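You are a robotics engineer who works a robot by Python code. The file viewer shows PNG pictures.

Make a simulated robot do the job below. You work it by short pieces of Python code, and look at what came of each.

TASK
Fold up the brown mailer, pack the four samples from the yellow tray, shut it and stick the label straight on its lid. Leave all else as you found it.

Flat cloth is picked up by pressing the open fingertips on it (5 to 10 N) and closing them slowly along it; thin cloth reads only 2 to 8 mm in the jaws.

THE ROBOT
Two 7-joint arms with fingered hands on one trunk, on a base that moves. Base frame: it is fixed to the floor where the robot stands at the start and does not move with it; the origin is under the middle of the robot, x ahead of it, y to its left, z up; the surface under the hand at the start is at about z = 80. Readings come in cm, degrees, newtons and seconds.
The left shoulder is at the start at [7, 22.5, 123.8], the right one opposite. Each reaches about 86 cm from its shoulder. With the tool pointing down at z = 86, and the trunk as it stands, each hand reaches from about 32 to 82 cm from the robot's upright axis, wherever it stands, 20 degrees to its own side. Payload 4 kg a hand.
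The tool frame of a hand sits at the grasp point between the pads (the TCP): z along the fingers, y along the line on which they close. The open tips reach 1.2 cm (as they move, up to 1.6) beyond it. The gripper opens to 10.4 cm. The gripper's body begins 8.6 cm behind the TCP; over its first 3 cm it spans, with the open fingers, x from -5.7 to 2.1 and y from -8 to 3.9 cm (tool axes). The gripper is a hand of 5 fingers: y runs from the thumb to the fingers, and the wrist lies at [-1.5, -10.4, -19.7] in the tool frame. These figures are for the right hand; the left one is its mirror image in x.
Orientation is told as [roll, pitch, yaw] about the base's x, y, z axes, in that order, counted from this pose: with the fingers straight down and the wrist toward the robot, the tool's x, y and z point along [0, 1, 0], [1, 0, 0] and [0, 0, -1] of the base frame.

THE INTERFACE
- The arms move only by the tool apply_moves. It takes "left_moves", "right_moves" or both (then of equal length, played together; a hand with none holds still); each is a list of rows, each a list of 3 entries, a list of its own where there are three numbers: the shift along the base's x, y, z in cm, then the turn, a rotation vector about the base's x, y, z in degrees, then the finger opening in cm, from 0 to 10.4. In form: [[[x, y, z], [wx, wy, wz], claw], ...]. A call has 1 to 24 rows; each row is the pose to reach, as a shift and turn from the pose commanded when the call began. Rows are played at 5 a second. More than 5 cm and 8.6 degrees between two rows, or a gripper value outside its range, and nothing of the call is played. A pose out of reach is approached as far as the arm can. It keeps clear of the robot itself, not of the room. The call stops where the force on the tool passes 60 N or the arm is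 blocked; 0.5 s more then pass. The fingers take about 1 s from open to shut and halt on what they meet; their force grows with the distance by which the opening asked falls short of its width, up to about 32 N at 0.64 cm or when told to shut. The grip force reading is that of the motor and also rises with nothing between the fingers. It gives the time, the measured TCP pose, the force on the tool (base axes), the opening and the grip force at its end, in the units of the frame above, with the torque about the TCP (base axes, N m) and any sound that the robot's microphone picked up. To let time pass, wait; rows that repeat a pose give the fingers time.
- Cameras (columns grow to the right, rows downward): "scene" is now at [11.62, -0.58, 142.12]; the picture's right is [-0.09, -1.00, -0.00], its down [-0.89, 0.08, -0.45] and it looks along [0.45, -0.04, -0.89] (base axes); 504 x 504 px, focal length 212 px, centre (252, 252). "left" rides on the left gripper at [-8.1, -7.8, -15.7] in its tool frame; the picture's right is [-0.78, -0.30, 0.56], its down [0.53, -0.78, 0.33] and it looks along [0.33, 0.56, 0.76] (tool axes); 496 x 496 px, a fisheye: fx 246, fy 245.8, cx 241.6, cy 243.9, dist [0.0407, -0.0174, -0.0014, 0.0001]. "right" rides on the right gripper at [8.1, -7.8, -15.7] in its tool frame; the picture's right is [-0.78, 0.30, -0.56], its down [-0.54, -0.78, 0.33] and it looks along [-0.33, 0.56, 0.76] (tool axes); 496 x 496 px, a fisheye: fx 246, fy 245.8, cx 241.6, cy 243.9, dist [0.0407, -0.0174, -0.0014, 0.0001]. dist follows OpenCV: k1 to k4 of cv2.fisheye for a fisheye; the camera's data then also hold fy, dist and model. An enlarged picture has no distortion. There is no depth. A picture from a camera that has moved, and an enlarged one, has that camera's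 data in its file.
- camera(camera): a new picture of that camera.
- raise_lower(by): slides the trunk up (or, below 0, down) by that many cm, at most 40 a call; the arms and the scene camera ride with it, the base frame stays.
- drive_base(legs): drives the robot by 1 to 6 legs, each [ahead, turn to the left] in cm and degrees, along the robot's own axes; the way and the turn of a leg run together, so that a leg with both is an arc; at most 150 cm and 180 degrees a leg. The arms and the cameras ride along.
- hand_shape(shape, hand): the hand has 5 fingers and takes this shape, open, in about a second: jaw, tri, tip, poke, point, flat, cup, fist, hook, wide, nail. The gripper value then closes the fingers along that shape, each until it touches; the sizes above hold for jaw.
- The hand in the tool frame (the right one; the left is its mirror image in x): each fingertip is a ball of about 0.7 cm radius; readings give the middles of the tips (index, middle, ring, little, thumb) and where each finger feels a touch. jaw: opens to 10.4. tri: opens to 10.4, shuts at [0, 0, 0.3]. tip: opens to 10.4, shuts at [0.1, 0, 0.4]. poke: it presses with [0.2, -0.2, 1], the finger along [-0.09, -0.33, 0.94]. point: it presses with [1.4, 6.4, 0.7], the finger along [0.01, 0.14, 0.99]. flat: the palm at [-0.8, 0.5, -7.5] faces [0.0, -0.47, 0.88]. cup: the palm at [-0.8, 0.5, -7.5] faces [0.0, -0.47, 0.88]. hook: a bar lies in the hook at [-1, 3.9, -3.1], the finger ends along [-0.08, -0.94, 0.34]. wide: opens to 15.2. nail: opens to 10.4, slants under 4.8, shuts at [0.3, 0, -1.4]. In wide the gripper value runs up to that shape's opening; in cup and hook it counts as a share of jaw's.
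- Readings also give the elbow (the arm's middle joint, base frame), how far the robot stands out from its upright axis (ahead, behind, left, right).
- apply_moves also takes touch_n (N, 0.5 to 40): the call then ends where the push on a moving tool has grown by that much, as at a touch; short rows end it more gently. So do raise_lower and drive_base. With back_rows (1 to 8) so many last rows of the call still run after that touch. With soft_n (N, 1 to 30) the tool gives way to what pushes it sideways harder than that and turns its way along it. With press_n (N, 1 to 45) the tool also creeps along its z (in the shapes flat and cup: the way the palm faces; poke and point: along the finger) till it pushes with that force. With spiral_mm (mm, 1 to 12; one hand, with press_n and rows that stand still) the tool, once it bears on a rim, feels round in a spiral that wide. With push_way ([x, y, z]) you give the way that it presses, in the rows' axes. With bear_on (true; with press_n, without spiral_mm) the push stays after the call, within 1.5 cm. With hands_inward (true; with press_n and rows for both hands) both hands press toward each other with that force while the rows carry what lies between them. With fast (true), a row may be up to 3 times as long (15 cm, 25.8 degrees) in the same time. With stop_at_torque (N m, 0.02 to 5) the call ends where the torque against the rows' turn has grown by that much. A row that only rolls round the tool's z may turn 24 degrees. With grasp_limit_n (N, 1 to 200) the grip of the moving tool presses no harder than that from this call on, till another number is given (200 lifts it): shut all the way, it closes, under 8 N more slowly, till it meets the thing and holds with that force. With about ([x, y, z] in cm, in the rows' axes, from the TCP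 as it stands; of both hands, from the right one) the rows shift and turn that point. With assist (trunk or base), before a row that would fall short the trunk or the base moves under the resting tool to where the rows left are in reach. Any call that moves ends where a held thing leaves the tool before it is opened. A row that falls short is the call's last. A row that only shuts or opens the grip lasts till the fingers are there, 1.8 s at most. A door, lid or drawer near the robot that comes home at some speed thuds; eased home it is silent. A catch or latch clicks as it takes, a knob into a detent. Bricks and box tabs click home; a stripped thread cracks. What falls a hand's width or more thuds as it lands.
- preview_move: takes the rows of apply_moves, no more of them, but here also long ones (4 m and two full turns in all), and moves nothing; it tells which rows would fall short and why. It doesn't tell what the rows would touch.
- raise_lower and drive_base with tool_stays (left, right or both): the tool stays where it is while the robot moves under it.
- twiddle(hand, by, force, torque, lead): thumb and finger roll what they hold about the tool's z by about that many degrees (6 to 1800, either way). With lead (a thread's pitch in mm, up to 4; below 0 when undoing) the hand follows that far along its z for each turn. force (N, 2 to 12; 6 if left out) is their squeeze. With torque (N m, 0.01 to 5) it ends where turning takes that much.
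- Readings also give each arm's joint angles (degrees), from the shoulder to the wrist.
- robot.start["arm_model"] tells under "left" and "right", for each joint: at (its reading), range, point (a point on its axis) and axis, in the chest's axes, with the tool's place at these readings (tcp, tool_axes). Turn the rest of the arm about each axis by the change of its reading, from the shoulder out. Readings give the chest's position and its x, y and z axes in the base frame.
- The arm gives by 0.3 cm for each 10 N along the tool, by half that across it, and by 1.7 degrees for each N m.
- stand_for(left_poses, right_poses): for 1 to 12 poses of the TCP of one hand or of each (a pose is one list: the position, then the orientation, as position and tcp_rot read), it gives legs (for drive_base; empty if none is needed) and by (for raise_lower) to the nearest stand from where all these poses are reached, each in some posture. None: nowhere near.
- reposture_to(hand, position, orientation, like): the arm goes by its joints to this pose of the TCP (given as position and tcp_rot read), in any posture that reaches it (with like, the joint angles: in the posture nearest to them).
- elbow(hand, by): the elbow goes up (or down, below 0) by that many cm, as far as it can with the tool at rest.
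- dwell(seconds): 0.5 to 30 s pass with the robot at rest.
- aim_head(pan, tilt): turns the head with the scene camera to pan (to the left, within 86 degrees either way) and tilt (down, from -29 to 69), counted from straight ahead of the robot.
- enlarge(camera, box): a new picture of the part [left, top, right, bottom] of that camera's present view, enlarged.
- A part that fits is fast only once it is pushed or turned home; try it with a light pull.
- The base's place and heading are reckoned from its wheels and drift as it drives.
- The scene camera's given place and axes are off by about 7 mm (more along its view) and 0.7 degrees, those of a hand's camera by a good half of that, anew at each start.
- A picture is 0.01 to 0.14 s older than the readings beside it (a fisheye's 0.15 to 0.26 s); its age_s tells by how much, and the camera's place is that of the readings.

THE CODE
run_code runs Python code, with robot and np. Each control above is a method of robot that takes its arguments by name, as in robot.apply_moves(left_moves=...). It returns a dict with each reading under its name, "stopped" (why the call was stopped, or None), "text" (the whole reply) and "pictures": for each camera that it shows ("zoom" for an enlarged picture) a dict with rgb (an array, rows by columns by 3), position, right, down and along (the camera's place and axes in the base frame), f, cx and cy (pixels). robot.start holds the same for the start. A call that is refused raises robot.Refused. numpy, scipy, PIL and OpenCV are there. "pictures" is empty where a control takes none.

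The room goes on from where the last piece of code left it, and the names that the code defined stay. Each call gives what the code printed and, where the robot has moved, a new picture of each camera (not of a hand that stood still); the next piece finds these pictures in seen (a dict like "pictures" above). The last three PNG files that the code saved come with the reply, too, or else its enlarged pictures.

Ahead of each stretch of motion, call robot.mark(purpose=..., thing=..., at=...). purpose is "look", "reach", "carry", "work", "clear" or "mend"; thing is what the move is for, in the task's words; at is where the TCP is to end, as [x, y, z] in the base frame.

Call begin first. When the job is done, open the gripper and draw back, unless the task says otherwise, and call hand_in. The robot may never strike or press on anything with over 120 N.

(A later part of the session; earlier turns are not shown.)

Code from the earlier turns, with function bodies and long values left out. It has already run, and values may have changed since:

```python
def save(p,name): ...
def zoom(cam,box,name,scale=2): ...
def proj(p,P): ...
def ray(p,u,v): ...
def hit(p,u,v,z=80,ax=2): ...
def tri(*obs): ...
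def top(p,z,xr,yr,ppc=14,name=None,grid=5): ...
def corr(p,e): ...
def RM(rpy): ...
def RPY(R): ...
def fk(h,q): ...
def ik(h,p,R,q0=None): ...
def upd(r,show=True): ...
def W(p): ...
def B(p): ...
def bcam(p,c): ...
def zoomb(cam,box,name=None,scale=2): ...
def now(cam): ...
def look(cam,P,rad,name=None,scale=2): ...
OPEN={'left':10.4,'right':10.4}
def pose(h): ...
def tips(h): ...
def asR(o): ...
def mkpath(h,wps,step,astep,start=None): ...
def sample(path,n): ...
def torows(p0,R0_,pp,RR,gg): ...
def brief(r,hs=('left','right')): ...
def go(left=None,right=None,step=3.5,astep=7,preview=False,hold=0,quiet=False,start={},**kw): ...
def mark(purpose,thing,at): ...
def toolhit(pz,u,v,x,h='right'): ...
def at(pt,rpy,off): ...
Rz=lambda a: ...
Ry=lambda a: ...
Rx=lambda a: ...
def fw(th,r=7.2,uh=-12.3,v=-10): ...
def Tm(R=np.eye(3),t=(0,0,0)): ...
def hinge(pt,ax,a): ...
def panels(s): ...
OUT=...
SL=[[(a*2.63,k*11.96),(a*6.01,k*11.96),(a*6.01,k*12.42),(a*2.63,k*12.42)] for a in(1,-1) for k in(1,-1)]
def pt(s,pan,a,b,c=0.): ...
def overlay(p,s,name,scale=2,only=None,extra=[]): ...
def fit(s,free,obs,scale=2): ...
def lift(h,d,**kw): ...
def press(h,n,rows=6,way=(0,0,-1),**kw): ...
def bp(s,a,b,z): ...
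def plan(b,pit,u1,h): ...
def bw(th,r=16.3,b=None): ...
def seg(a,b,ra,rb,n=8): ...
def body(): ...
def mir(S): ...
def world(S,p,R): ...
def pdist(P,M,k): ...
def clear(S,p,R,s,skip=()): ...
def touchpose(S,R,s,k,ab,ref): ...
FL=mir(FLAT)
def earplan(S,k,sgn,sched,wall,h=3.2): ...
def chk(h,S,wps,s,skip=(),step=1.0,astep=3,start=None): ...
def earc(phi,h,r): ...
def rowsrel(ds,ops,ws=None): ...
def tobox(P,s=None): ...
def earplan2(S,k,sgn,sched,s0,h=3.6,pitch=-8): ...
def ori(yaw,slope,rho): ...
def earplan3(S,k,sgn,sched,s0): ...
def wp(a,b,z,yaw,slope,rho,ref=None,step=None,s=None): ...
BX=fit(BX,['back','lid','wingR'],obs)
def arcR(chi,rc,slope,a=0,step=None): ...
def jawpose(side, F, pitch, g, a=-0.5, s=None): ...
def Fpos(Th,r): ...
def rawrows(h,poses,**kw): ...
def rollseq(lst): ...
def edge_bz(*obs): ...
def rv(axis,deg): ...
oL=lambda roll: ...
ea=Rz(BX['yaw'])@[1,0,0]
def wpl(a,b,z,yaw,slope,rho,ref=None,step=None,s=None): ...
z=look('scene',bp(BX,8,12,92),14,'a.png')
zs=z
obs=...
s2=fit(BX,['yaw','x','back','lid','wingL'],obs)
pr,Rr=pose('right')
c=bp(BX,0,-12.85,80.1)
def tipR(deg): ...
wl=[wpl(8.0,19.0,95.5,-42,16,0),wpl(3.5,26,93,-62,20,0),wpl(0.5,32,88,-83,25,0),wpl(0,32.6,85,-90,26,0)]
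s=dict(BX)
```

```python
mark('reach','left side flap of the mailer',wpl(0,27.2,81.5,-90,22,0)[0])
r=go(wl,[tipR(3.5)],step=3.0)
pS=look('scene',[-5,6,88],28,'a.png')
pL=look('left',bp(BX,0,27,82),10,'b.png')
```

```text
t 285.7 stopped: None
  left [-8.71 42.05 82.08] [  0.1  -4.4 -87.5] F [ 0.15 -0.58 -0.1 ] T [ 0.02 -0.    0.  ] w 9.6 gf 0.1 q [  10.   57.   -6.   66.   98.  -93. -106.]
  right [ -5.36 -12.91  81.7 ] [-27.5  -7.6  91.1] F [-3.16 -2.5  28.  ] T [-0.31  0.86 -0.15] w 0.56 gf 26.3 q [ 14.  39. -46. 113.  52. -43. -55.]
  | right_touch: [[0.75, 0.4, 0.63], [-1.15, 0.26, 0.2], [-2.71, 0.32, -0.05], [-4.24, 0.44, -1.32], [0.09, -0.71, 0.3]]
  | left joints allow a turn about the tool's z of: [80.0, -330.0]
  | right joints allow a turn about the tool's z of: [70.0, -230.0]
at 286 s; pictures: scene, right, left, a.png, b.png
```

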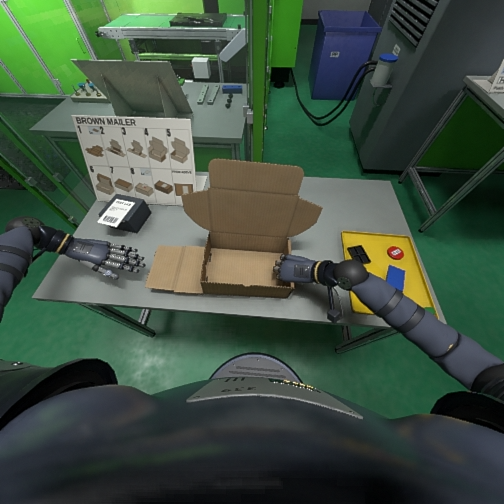

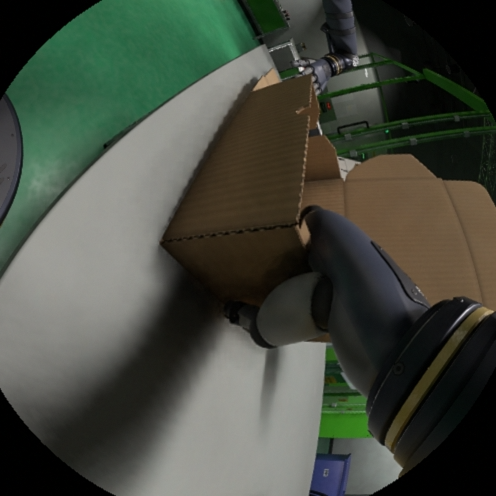

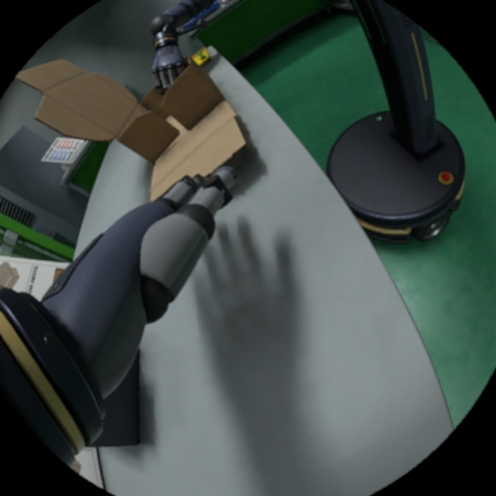

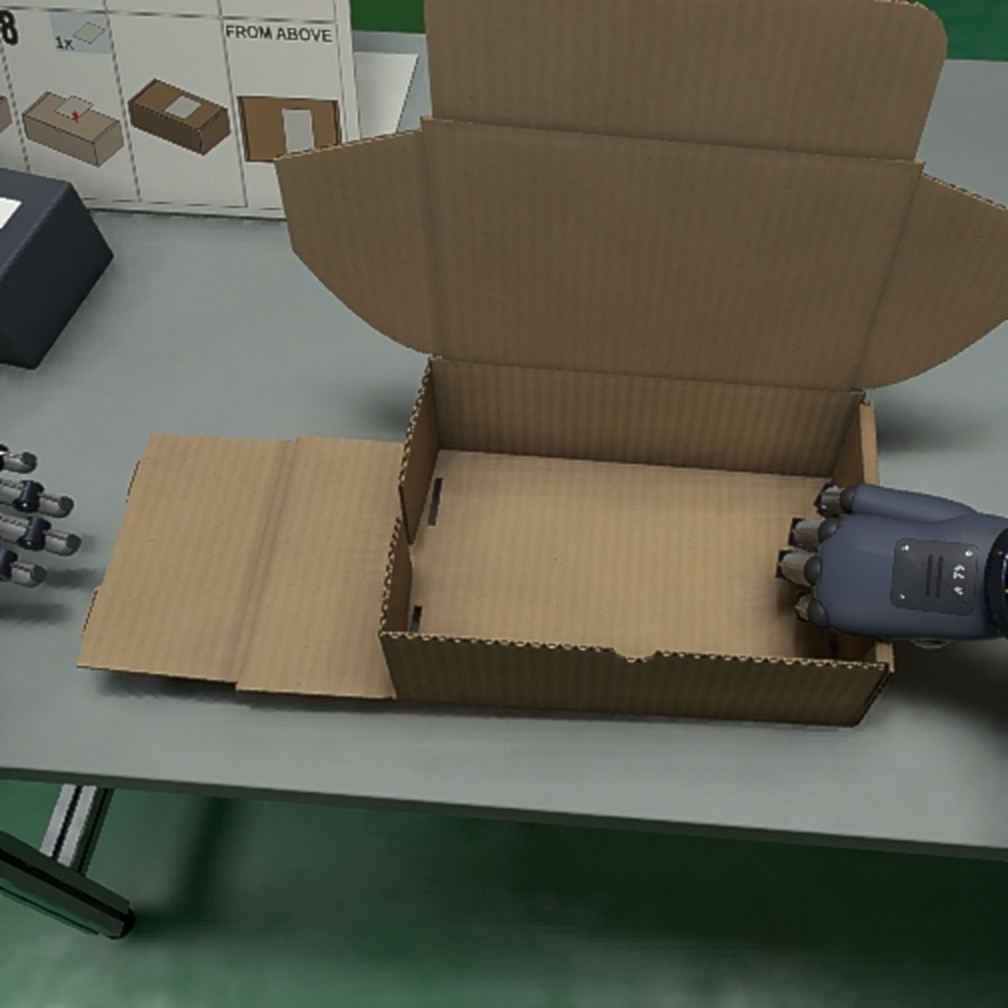

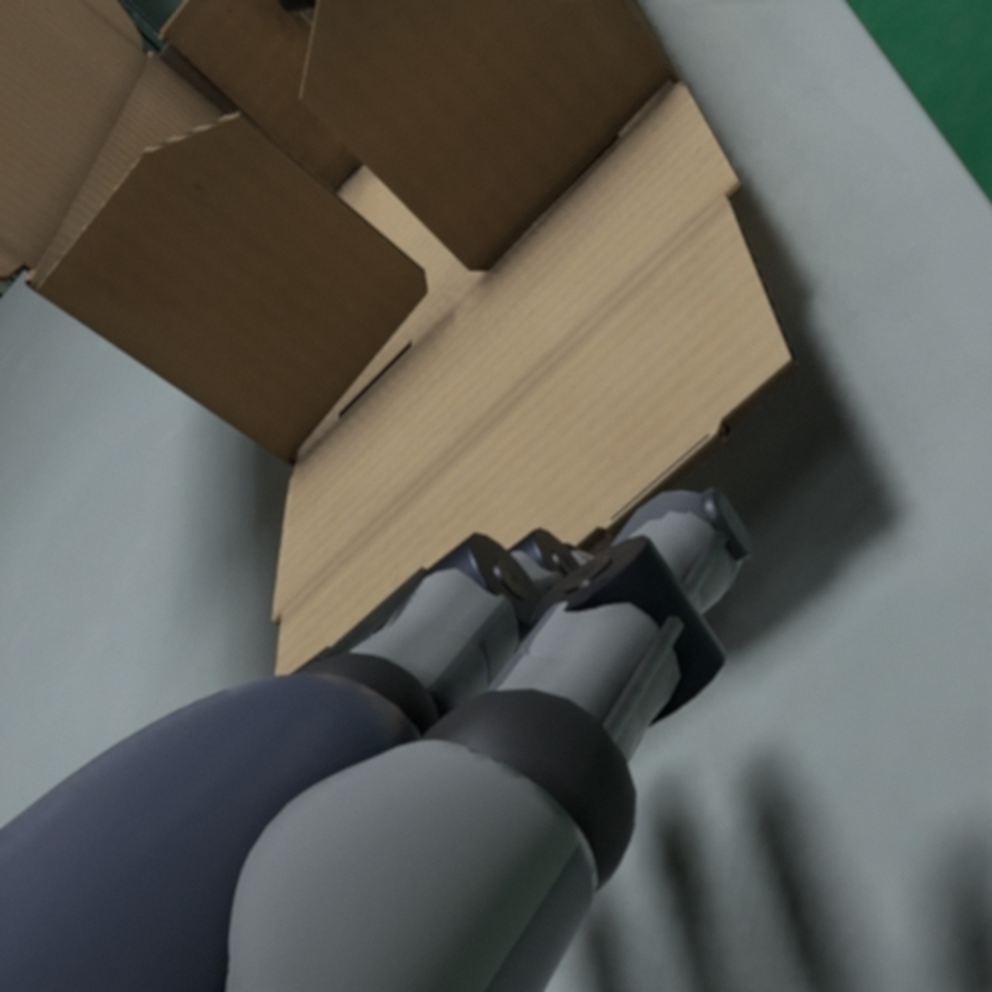

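```python
s=dict(BX); s.update(roll=4,z=0.9,wingL=-3,back=86,front=88)
obs=[(pS,'floor',-8.2,-12.85,857,724),(pS,'front',-16.5,12.6,380,632),(pS,'front',-16.5,-12.6,889,665),(pS,'back',16.5,-12.6,864,392),(pS,'back',16.5,12.6,430,357),(pS,'lid',32.65,-11.8,925,160),(pS,'lid',32.65,11.8,422,117),(pS,'sideL',-8.28,12.85,394,697),(pS,'sideL',-8.28,21.25,235,689),(pS,'inL',-7.6,29.95,77,666),(pS,'inL',7.6,29.95,150,436),(pS,'wingL',29.25,19.1,275,157),
(pL,'inL',-7.6,29.95,792,360),(pL,'sideL',-8.28,21.25,739,187),(pL,'sideL',8.28,21.25,273,620),(pL,'sideL',8.28,12.85,293,463),(pL,'sideL',-8.28,12.85,678,82),(pL,'back',16.5,12.6,24,275)]
s=fit(s,['x','y','z','roll','pitch','yaw','front','back','lid','sideL','wingL'],obs)
print(pt(s,'inL',0,29.95),pt(s,'floor',0,-12.85),tobox(pt(s,'wingL',29.25,19.1),s), tobox(pt(s,'wingL',20.4,17.3),s))
print(tri((pS,77/2,666/2),(pL,792/2,360/2)))
overlay(pS,s,'a.png'); overlay(pL,s,'b.png'); SB=s
```

```text
{'x': -5.4, 'y': -0.81, 'z': 1.07, 'roll': 5.38, 'pitch': -0.56, 'yaw': 2.68, 'front': 91.66, 'back': 84.35, 'lid': -1.14, 'sideL': -0.66, 'wingL': -3.22} res cm [0.32 0.02 0.29 0.02 0.13 0.08 0.07 0.1  0.19 0.22 0.22 0.05 0.03 0.21 0.28 0.2  0.06 0.04]
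[-6.82 28.99 83.78] [ -4.79 -13.59  79.97] [ 10.71  17.05 103.85] [ 9.65 16.08 94.93]
(array([-14.39,  28.79,  83.79]), [0.03, 0.03])
at 286 s; pictures: a.png, b.png
```

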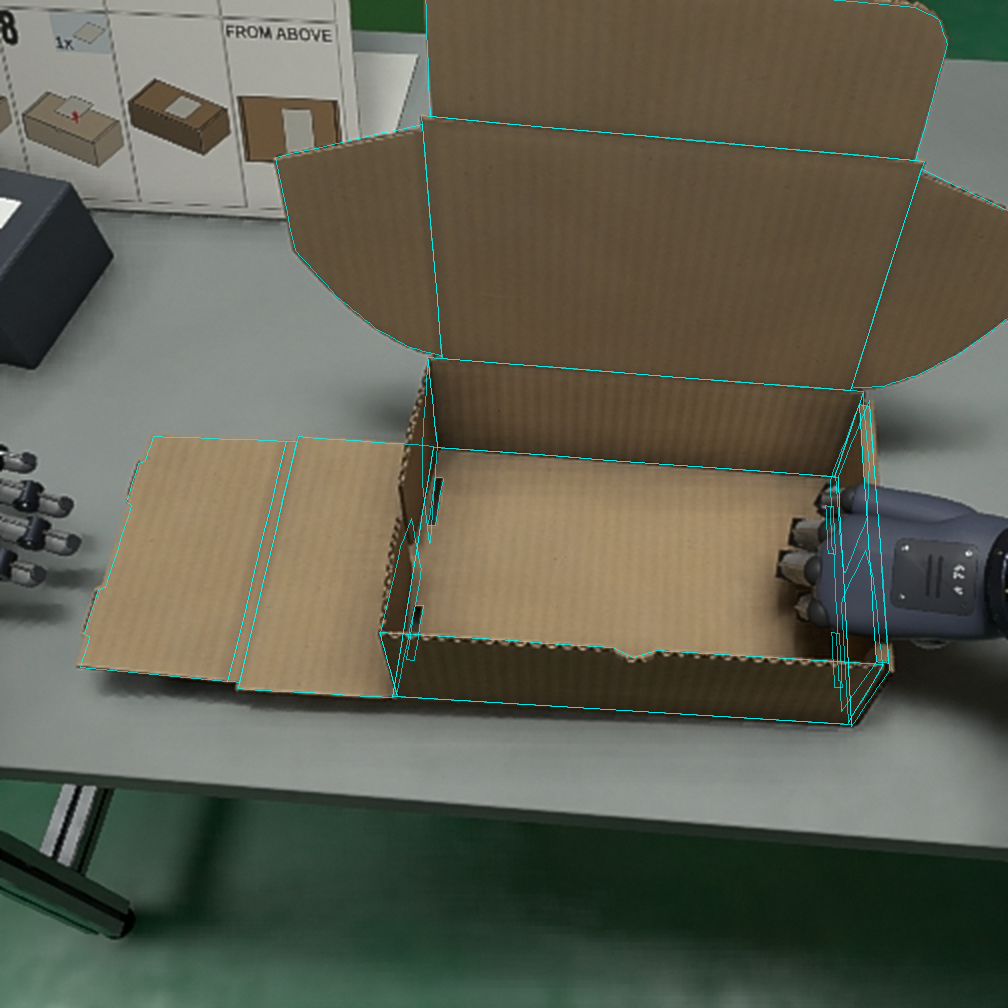

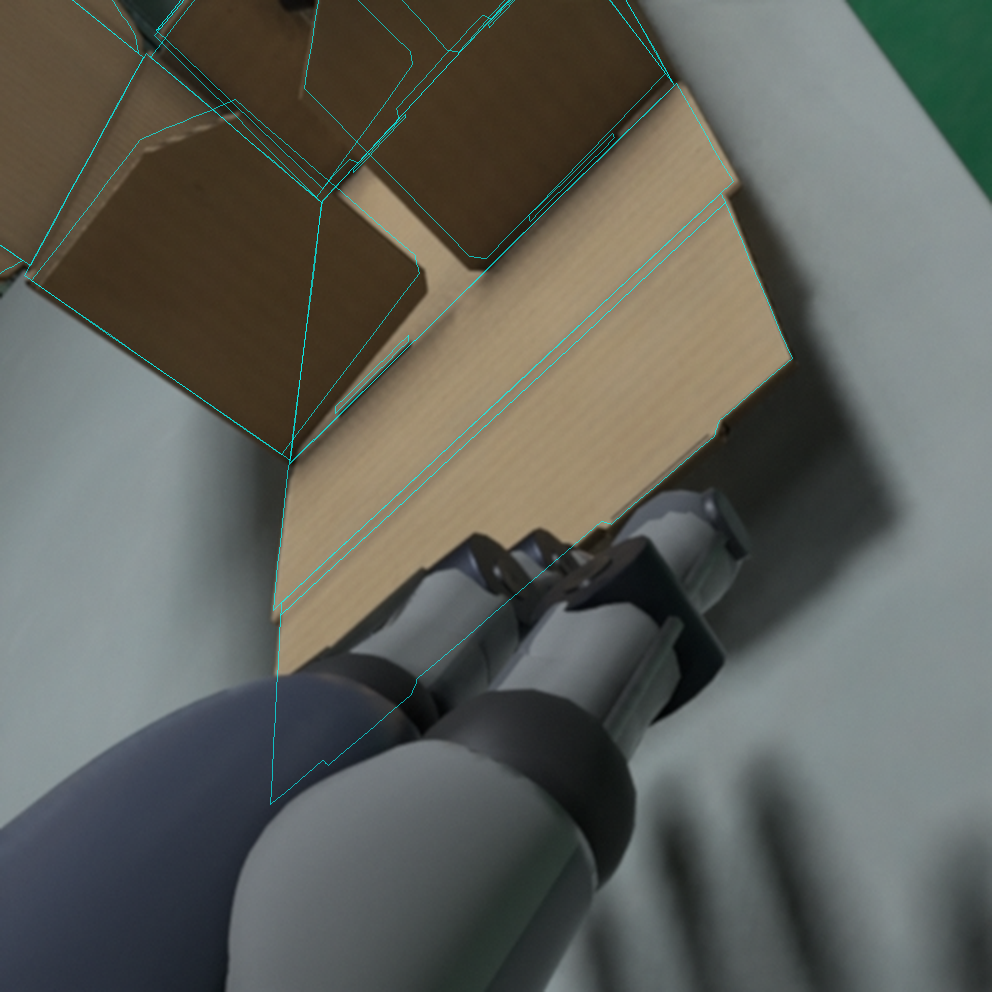

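```python
BX.update(x=-5.4,y=-0.75,yaw=2.68,front=91,back=84.4,lid=-1,wingL=-3.2); ea=Rz(BX['yaw'])@[1,0,0]; eb=Rz(BX['yaw'])@[0,1,0]
def arcL(chi,rc,slope,a=0,step=None): return wpl(a,12.85+rc*np.cos(np.radians(chi)),80.15+rc*np.sin(np.radians(chi)),-90,slope,0,step=step)
w=[wpl(0,31.7,82.6,-90,26,0),wpl(0,30.4,81.7,-90,25,0),wpl(0,27.2,81.6,-90,22,0)]
r=go(w,None,step=1.3,quiet=True); brief(r,['left'])
pr,Rr=pose('right'); c=bp(BX,0,-12.85,80.1)
mark('work','left side wall of the mailer',arcL(99,14.2,11)[0])
r=go([arcL(15,13.9,21),arcL(28,13.7,19),arcL(42,13.6,17),arcL(55,13.6,15)],[tipR(-3)+(None,0.01),tipR(-5.2)+(None,0.01),tipR(-5.2)+(None,0.01),tipR(-5.2)+(None,0.01)] if False else [tipR(-5.2)],step=1.6)
s=dict(BX); s['sideL']=48; s['spL']=12; s['inL']=12
pS=look('scene',[-5,6,88],27); overlay(pS,s,'a.png')
pL=look('left',bp(BX,3,18,90),11); overlay(pL,s,'b.png')
```

```text
t 287.2 stopped: None
  left [-8.34 36.52 78.1 ] [ -0.2  -8.3 -87.4] F [-1.56  0.41 -0.5 ] T [ 0.    0.   -0.03] w 9.6 gf 0.2 q [   9.   51.   -8.   67.   97.  -90. -105.]
  | right_touch: [[0.91, 0.38, 0.75], [-1.18, 0.32, 0.24], [-2.74, 0.29, 0.03], [-4.33, 0.48, -1.34], [0.05, -0.69, 0.33]]
  | left joints allow a turn about the tool's z of: [90.0, -330.0]
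t 289.3 stopped: None
  left [-7.78 29.37 86.79] [  0.3 -15.7 -87.5] F [-0.77  1.35 -0.7 ] T [0.03 0.04 0.03] w 9.6 gf 0.0 q [  5.  52.  -2.  85. 105. -90. -90.]
  right [ -5.36 -12.93  81.76] [-27.8  -3.1  91.3] F [-0.93 -2.32 27.8 ] T [0.02 0.81 0.  ] w 0.56 gf 26.2 q [ 15.  37. -47. 114.  46. -48. -52.]
  | left_touch: [-, [0.74, 11.1, -1.57], -, -, -]
  | right_touch: [[0.84, 0.37, 0.75], [-1.07, 0.18, 0.14], [-2.66, 0.3, 0.01], [-4.36, 0.41, -1.35], [-0.04, -0.67, 0.27]]
  | left joints allow a turn about the tool's z of: [110.0, -170.0]
  | right joints allow a turn about the tool's z of: [70.0, -230.0]
at 289 s; pictures: scene, right, left, a.png, b.png
```

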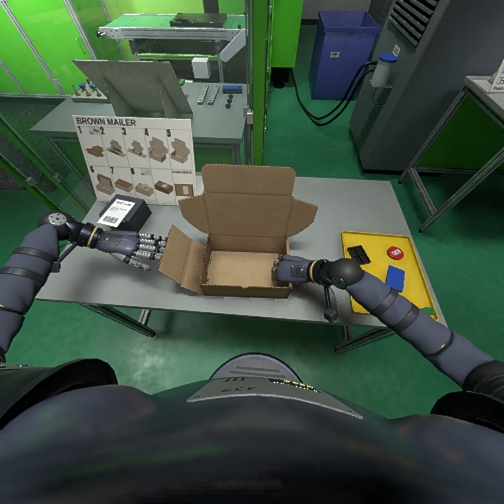

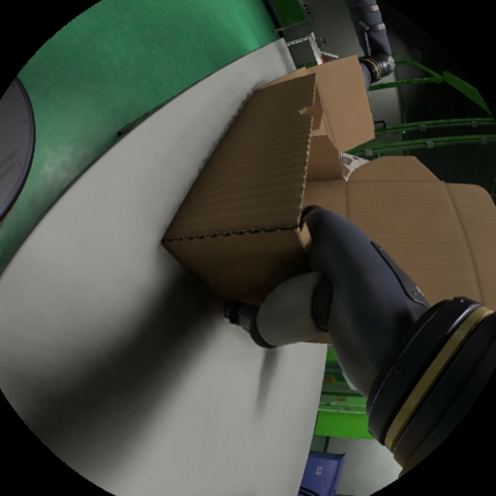

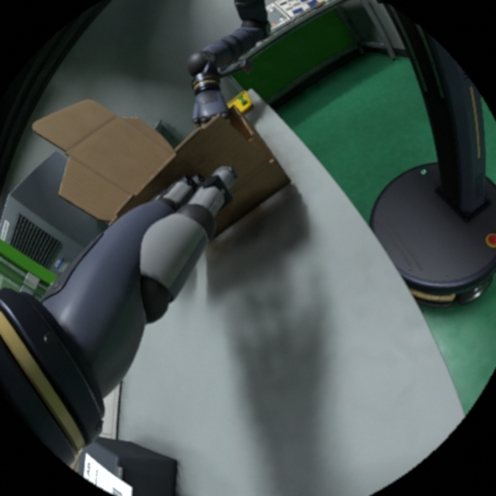

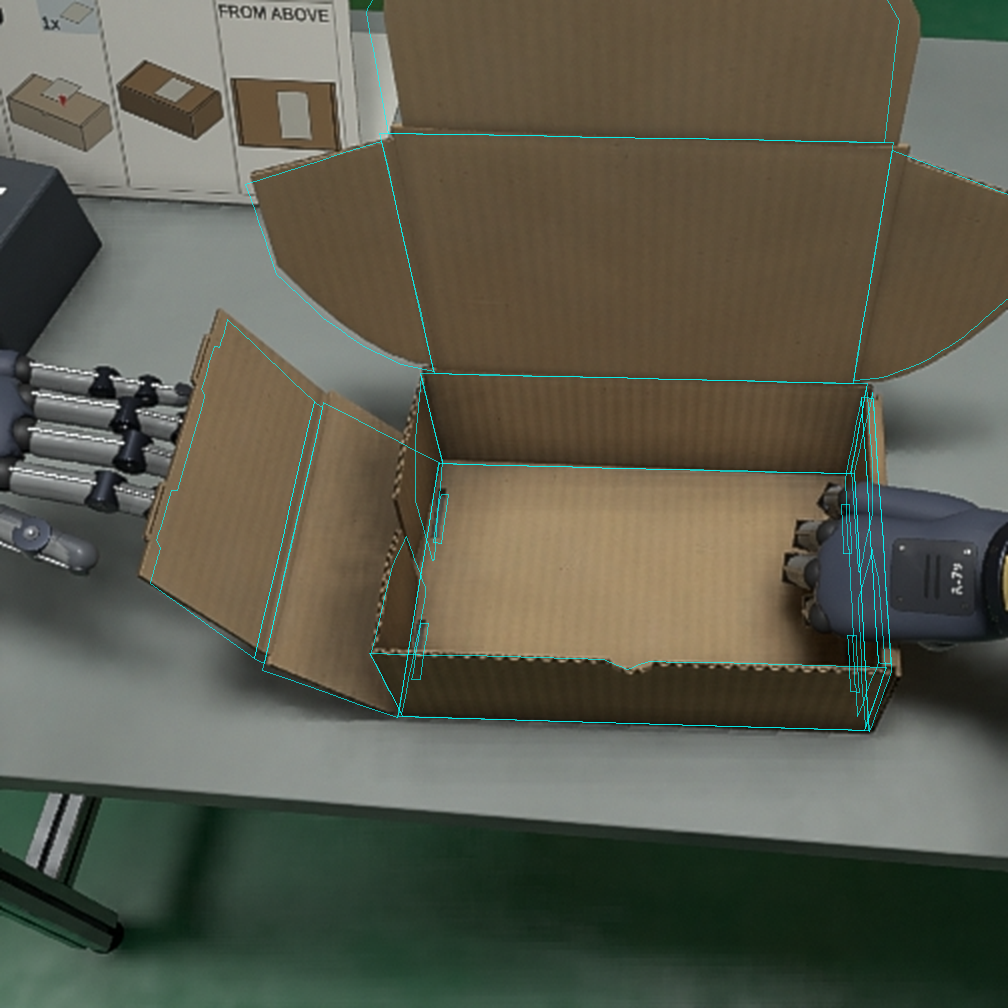

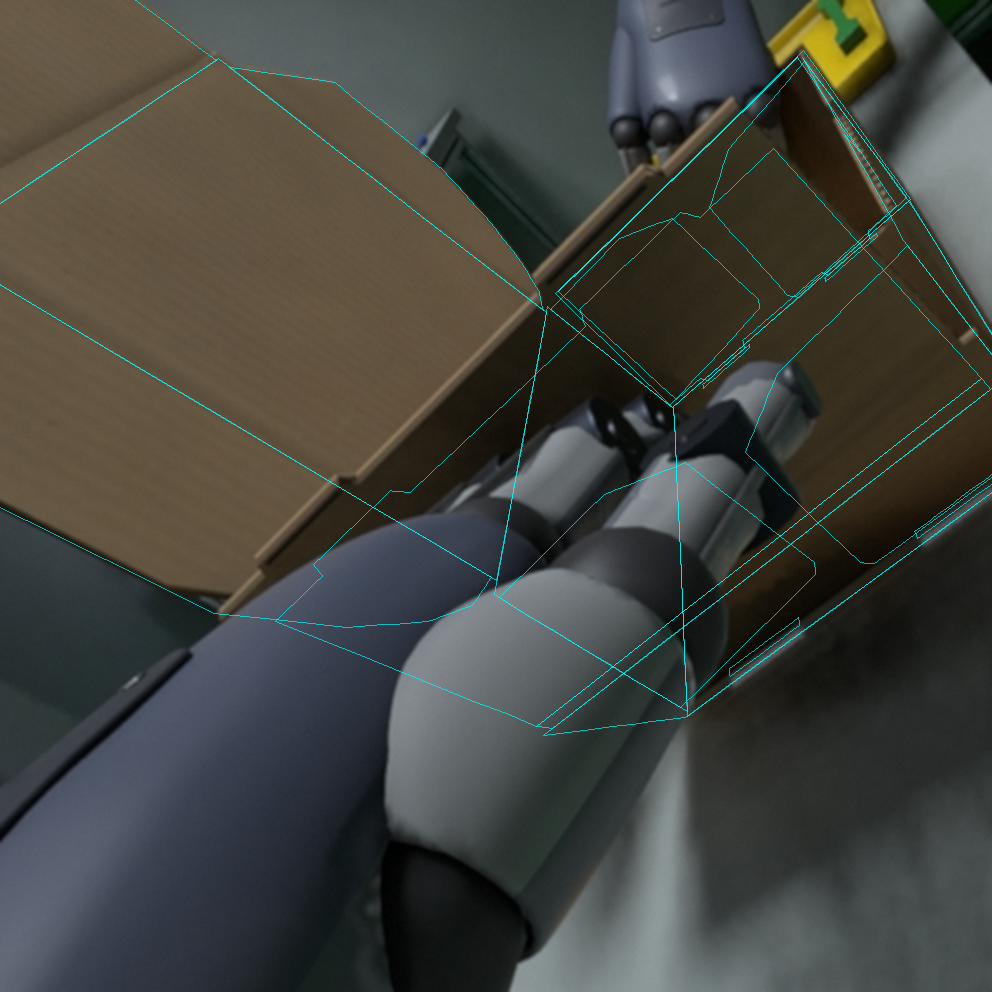

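```python
pr,Rr=pose('right')
w=[arcL(66,13.7,14),arcL(78,13.8,13),arcL(90,14.0,12),arcL(99,14.2,11)]
r=go(w,[tipR(-1.0)],step=1.1)
print([tobox(t).round(2) for t in tips('left')])
s=dict(BX); s['sideL']=90; s['spL']=15; s['inL']=15
pS=look('scene',[-5,6,88],24); overlay(pS,s,'a.png')
pR=look('right',bp(BX,-4,12,88),12); overlay(pR,s,'b.png')
```

```text
t 291.7 stopped: None
  left [-7.37 19.1  88.95] [ -0.1 -19.4 -87.2] F [ 0.59  2.85 -0.6 ] T [-0.12 -0.01  0.07] w 9.6 gf 0.0 q [  6.  47.  -6.  99. 102. -83. -77.]
  right [ -5.36 -12.88  81.74] [-28.   -2.2  91.3] F [-1.89 -4.54 29.6 ] T [ 0.06  0.8  -0.03] w 0.56 gf 26.0 q [ 15.  37. -47. 114.  44. -49. -51.]
  | left_touch: [-, [0.99, 11.09, -1.6], -, -, -]
  | right_touch: [[0.89, 0.4, 0.71], [-1.05, 0.27, 0.27], [-2.77, 0.31, 0.05], [-4.3, 0.33, -1.34], [-0.07, -0.71, 0.29]]
  | left joints allow a turn about the tool's z of: [130.0, -150.0]
  | right joints allow a turn about the tool's z of: [70.0, -220.0]
[array([-2.16, 11.65, 94.46]), array([ 0.05, 10.59, 94.22]), array([ 2.31, 11.51, 94.46]), array([ 4.55, 13.98, 94.99]), array([-5.22, 16.15, 95.28])]
at 292 s; pictures: scene, left, a.png, b.png
```

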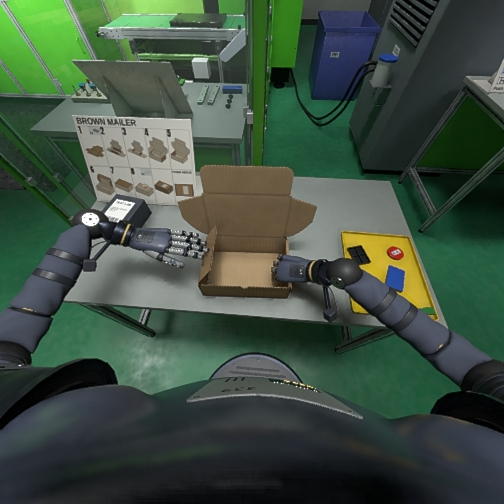

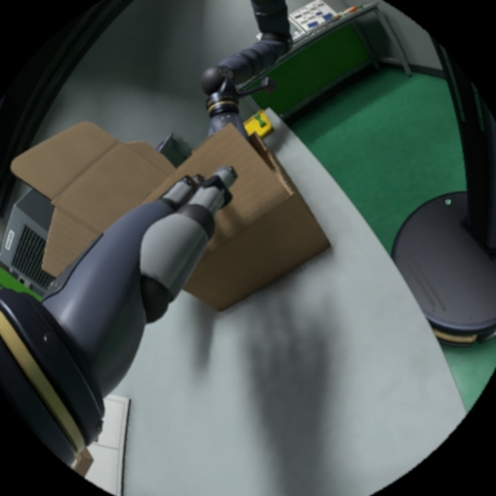

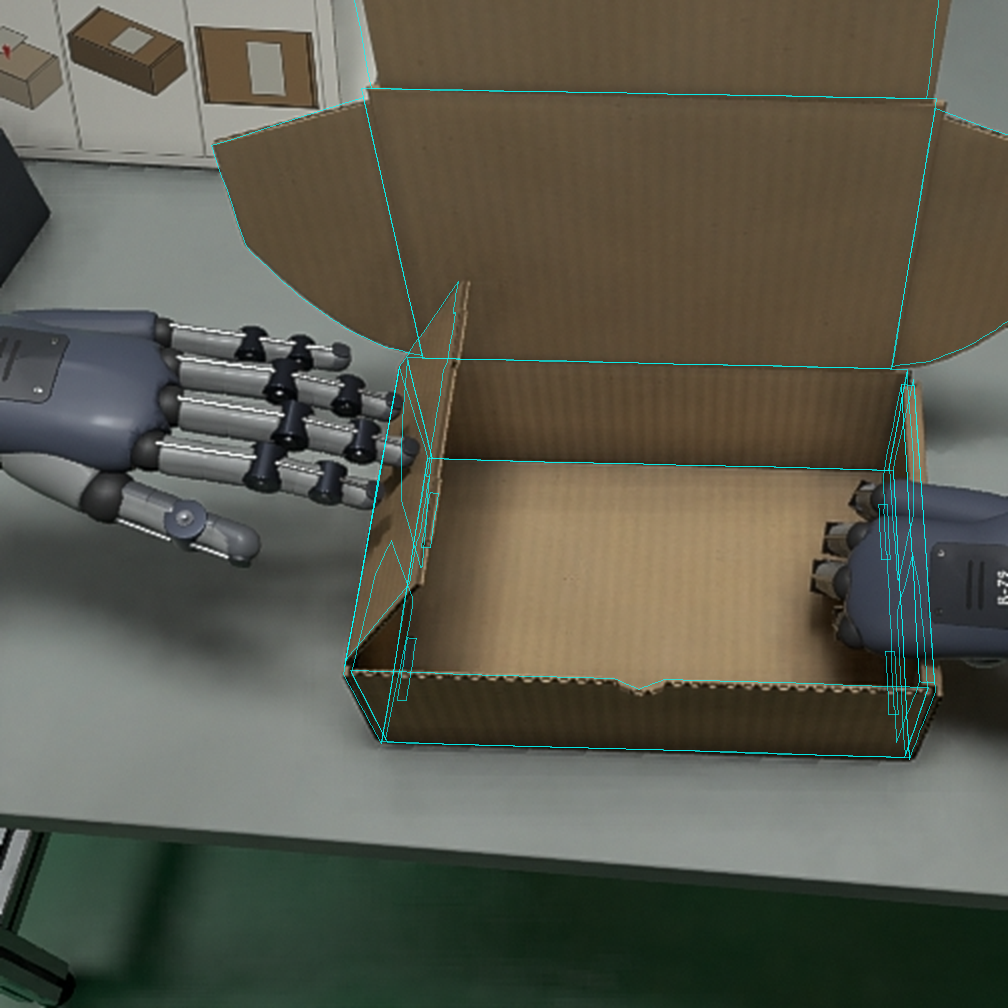

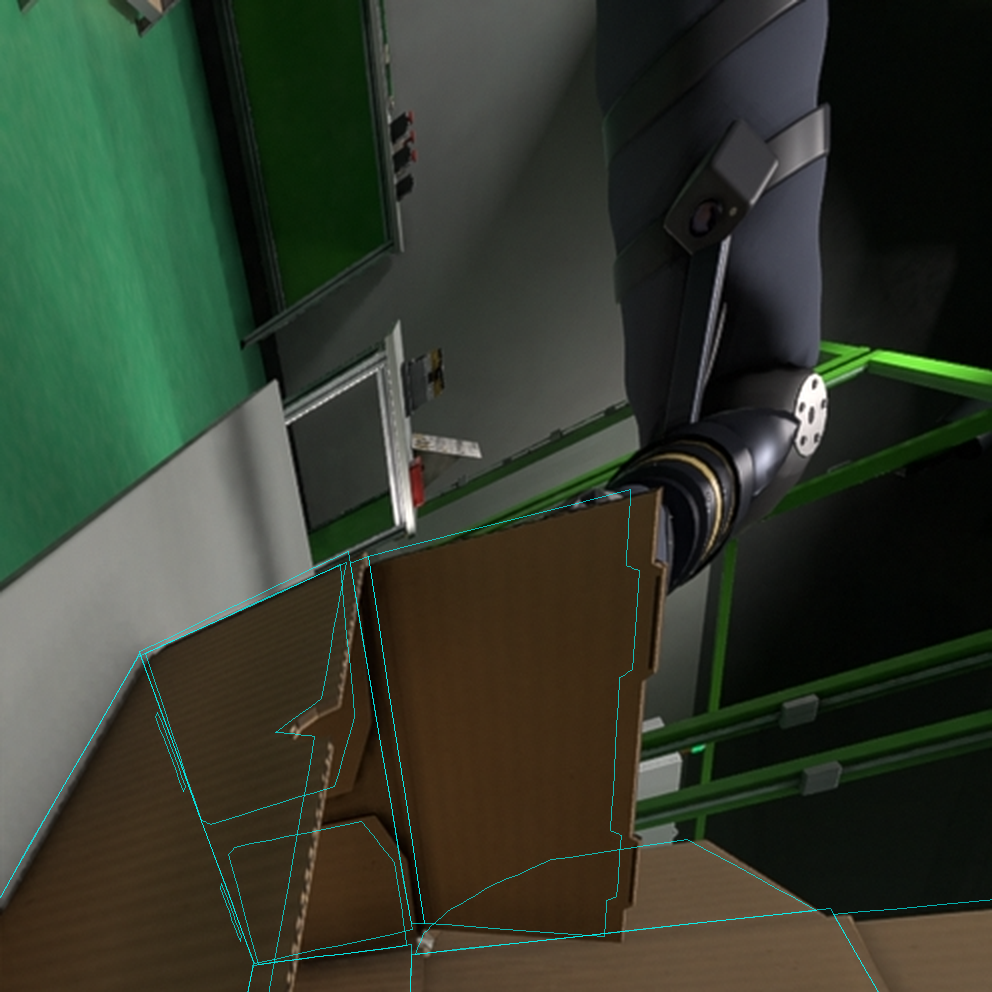

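```python
mark('work','left inner wall of the mailer',jawpose(1,Fpos(180,4.9),0,0.75)[0])
upd(robot.hand_shape(shape='jaw',hand='left'),False); OPEN['left']=10.4
print([tobox(t).round(2) for t in tips('left')])
Fn=tobox(tips('left')[1]); F0=np.array([12.85-Fn[1],Fn[2]-80.15]); print(F0)
seq=[(F0+[0.4,1.1],-22,9.75),(F0+[1.0,2.3],-25,9.1),(Fpos(12,5.2),-28,8.45),(Fpos(25,5.6),-31,7.8),(Fpos(38,5.8),-33,7.1),(Fpos(51,5.8),-33,7.1),(Fpos(64,5.8),-33,7.1),(Fpos(75,5.8),-33,7.1),(Fpos(84,5.8),-33,7.1),(Fpos(90,5.8),-33,7.1)]
poses=[jawpose(1,*x) for x in seq]
for x,q in zip(seq,poses): print(x[0].round(1),q[0])
r=rawrows('left',poses,grasp_limit_n=15); brief(r)
print([tobox(t).round(2) for t in tips('left')])
s=dict(BX); s['sideL']=90; s['spL']=45; s['inL']=45
pS=look('scene',[-6,8,87],16); overlay(pS,s,'a.png')
pL=look('left',bp(BX,-4,12,86),8); overlay(pL,s,'b.png')
```

```text
[array([-1.7 , 14.22, 90.8 ]), array([-0.06, 13.97, 90.69]), array([ 1.67, 13.75, 91.43]), array([ 3.28, 15.08, 92.91]), array([-1.85, 24.88, 86.85])]
[-1.12 10.54]
[-0.7 11.6] [-6.78 18.11 90.13]
[-0.1 12.8] [-6.74 17.16 91.25]
[ 0.4 14.3] [-6.7  16.32 92.67]
[ 1.8 14.4] [-6.62 14.56 92.8 ]
[ 3.2 14.1] [-6.54 12.86 92.51]
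[ 4.3 13.3] [-6.48 11.73 91.69]
[ 5.2 12.2] [-6.44 10.81 90.65]
[ 5.8 11.2] [-6.41 10.23 89.63]
[ 6.1 10.3] [-6.4   9.9  88.72]
[6.3 9.7] [-6.39  9.76 88.1 ]
t 295.1 stopped: None
  left [-6.31  9.88 88.17] [  0.  -32.8 -87.2] F [0.   1.55 1.  ] T [-0.07 -0.06 -0.02] w 7.13 gf 0.0 q [  7.  35. -10.  96. 104. -78. -79.]
  right [ -5.45 -12.78  81.63] [-28.1  -1.6  91.3] F [-0.48 -3.23 30.7 ] T [-0.15  0.84 -0.15] w 0.55 gf 26.4 q [ 15.  37. -47. 114.  44. -50. -51.]
  | left_touch: [[-0.59, 4.06, 1.02], [1.06, 4.46, 1.14], -, -, -]
  | right_touch: [[0.88, 0.48, 0.76], [-1.07, 0.2, 0.17], [-2.64, 0.35, -0.02], [-4.29, 0.31, -1.33], [0.0, -0.76, 0.25]]
  | left joints allow a turn about the tool's z of: [130.0, -150.0]
[array([-1.  ,  6.87, 90.15]), array([ 0.7 ,  6.74, 90.22]), array([ 2.23,  7.06, 90.51]), array([ 3.82,  7.56, 91.66]), array([-0.36, 14.15, 85.57])]
at 295 s; pictures: scene, left, a.png, b.png
```

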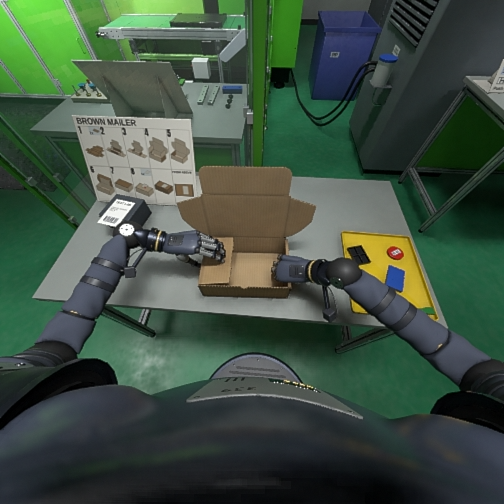

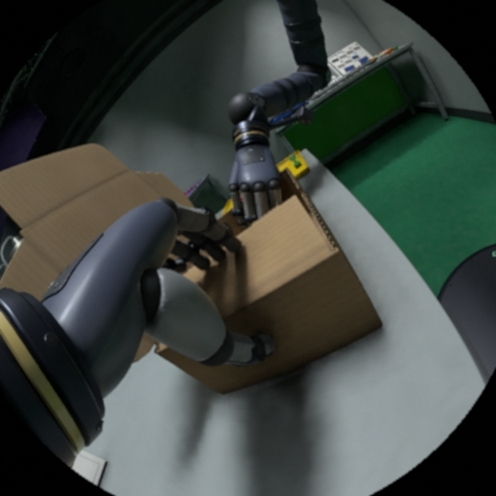

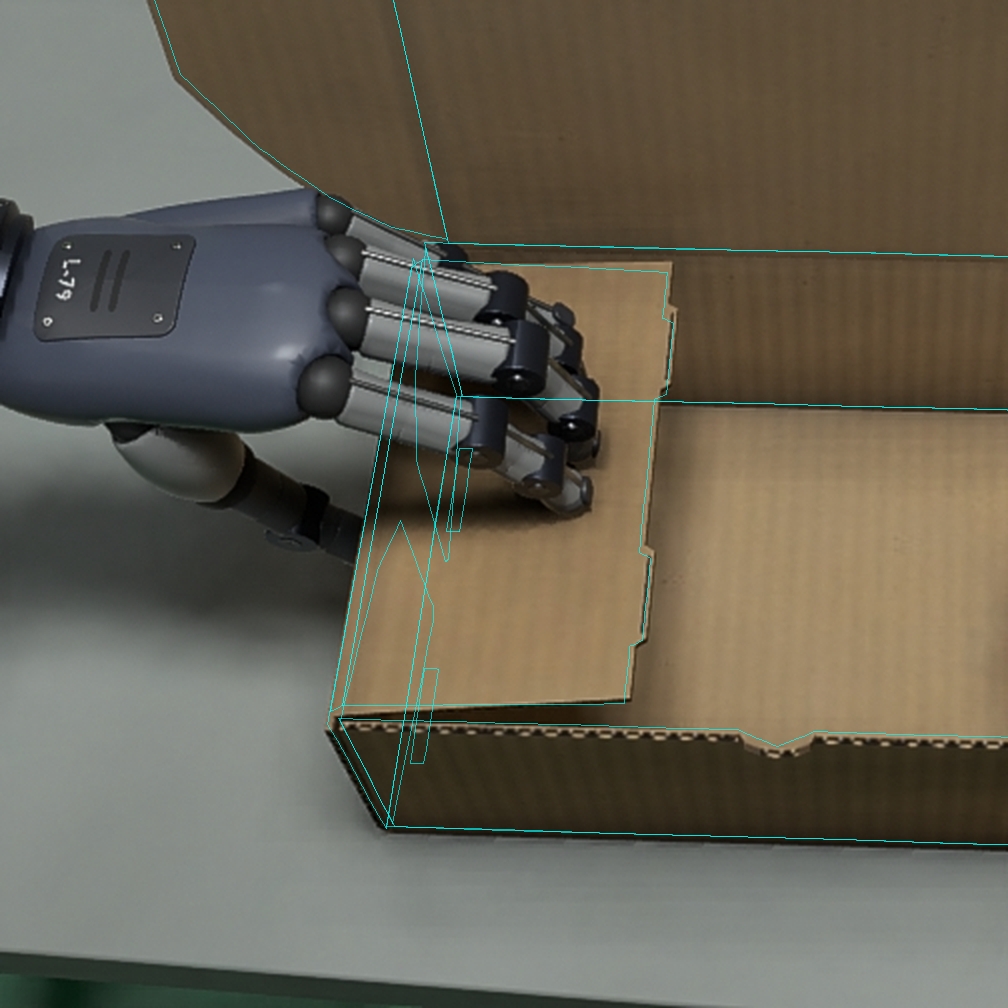

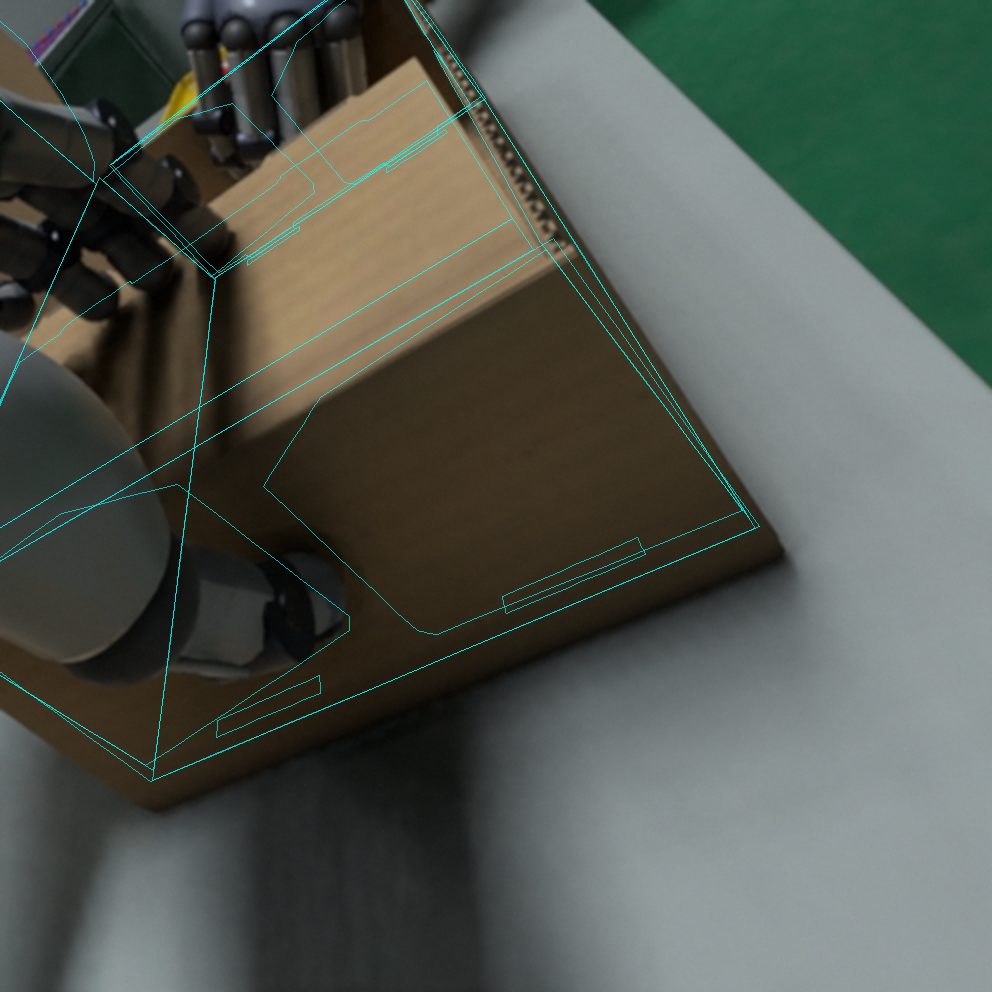

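```python
BX.update(y=-0.6)
seq=rollseq([(102,5.7,4.9),(112,5.6,4.8),(121,5.5,4.6),(130,5.4,4.5),(138,5.3,4.4),(146,5.2,4.2),(153,5.1,4.1),(160,5.0,4.0)])
poses=[jawpose(1,*x) for x in seq]
c0=tobox(poses[-1][0]); print(c0,seq[-1])
pit0=seq[-1][1]; g0=seq[-1][2]
for f,g in zip([0.15,0.32,0.5,0.7,0.88,1,1,1],[2.3,2.0,1.7,1.4,1.0,0.5,0,0]):
    b=12.3-(max(g,0.75)-0.75)/2*1.0+0.0
    poses.append((bp(BX,c0[0]+(2.0-c0[0])*f,b,c0[2]+(83.5-c0[2])*f),rv(eb,-28*f)@RM([0,pit0+(-4-pit0)*f,-90+BX['yaw']]),g))
for q in poses: print(tobox(q[0]).round(2),RPY(q[1]).round(0),round(q[2],2))
r=robot.preview_move(left_moves=torows(*pose('left'),np.array([q[0] for q in poses]),np.array([q[1] for q in poses]),[q[2] for q in poses])); print(r['text'])
```

```text
[-0.5  11.71 84.85] (array([3.1 , 4.09]), np.float64(-1.2759651606963391), 2.502960034995401)
[-0.5  10.46 87.49] [  0. -26. -87.] 6.47
[-0.5  10.51 86.98] [  0. -21. -87.] 5.91
[-0.5  10.63 86.49] [ -0. -17. -87.] 5.38
[-0.5  10.79 86.07] [  0. -12. -87.] 4.78
[-0.5  10.99 85.72] [  0.  -8. -87.] 4.21
[-0.5  11.23 85.35] [ -0.  -6. -87.] 3.62
[-0.5  11.46 85.09] [ -0.  -3. -87.] 3.07
[-0.5  11.71 84.85] [  0.  -1. -87.] 2.5
[-0.12 11.53 84.65] [  4.  -2. -87.] 2.3
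[ 0.3  11.68 84.42] [  9.  -2. -88.] 2.0
[ 0.75 11.83 84.17] [ 14.  -3. -88.] 1.7
[ 1.25 11.98 83.9 ] [ 20.  -3. -88.] 1.4
[ 1.7  12.18 83.66] [ 25.  -3. -89.] 1.0
[ 2.  12.3 83.5] [ 28.  -4. -89.] 0.5
[ 2.  12.3 83.5] [ 28.  -4. -89.] 0
[ 2.  12.3 83.5] [ 28.  -4. -89.] 0
every row is in reach
left fingertips at the last pose, as now bent (base frame): [[40.5, 3.0, 83.0], [41.9, 2.6, 83.8], [43.1, 2.4, 84.9], [43.9, 2.2, 86.8], [43.0, 11.2, 82.8]]
at 295 s; pictures: scene
```

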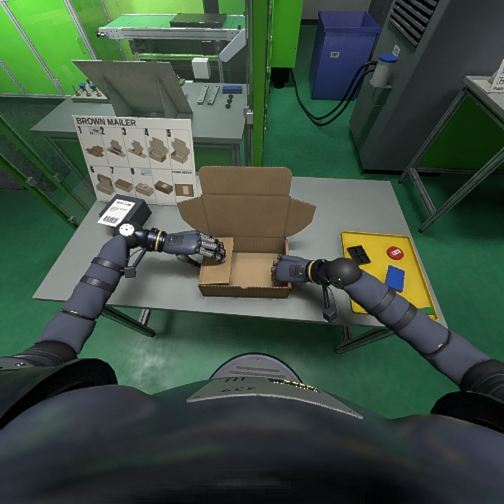

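```python
poses=[jawpose(1,*x) for x in seq]
for f,g in zip([0.15,0.32,0.5,0.7,0.88,1,1,1],[2.15,1.8,1.5,1.2,0.8,0.3,0,0]):
    b=min(12.95-g/2,12.38)
    poses.append((bp(BX,c0[0]+(2.0-c0[0])*f,b,c0[2]+(83.6-c0[2])*f),rv(eb,-28*f)@RM([0,pit0+(-4-pit0)*f,-90+BX['yaw']]),g))
r=rawrows('left',poses,grasp_limit_n=10); brief(r)
print([tobox(t).round(2) for t in tips('left')])
s=dict(BX); s['sideL']=90; s['spL']=90; s['inL']=90
pS=look('scene',[-6,8,86],14); overlay(pS,s,'a.png')
pL=look('left',bp(BX,-6,12.5,86),5,'b.png')
```

```text
t 297.8 stopped: stopped in row 11 (left hand): the held thing left the tool; the commanded pose is now the measured one
  left [-5.93 11.23 84.38] [  6.3  -2.  -87.5] F [0.09 0.44 0.  ] T [-0.01  0.02  0.08] w 3.3 gf 7.3 q [ 13.  41. -24. 109.  73. -74. -60.]
  right [ -5.14 -12.69  81.72] [-27.7  -1.5  91.3] F [1.62 0.53 2.6 ] T [-0.13  0.23  0.02] w 0.55 gf 26.4 q [ 16.  36. -47. 115.  44. -50. -50.]
  | left_touch: [[-0.62, 1.97, 0.64], -, -, -, [-0.07, -1.44, 0.18]]
  | right_touch: [[0.85, 0.46, 0.47], [-1.11, 0.35, 0.27], [-2.72, 0.44, -0.03], [-4.27, 0.34, -1.31], [0.02, -0.65, 0.23]]
  | left joints allow a turn about the tool's z of: [190.0, -120.0]
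  | stopped in row 11 (left hand): the held thing left the tool; the commanded pose is now the measured one
[array([-0.55,  9.46, 84.02]), array([ 1.15,  9.39, 84.24]), array([ 2.71,  9.42, 84.75]), array([ 4.1 ,  9.62, 86.15]), array([-0.1 , 13.85, 84.12])]
at 298 s; pictures: scene, left, a.png, b.png
```

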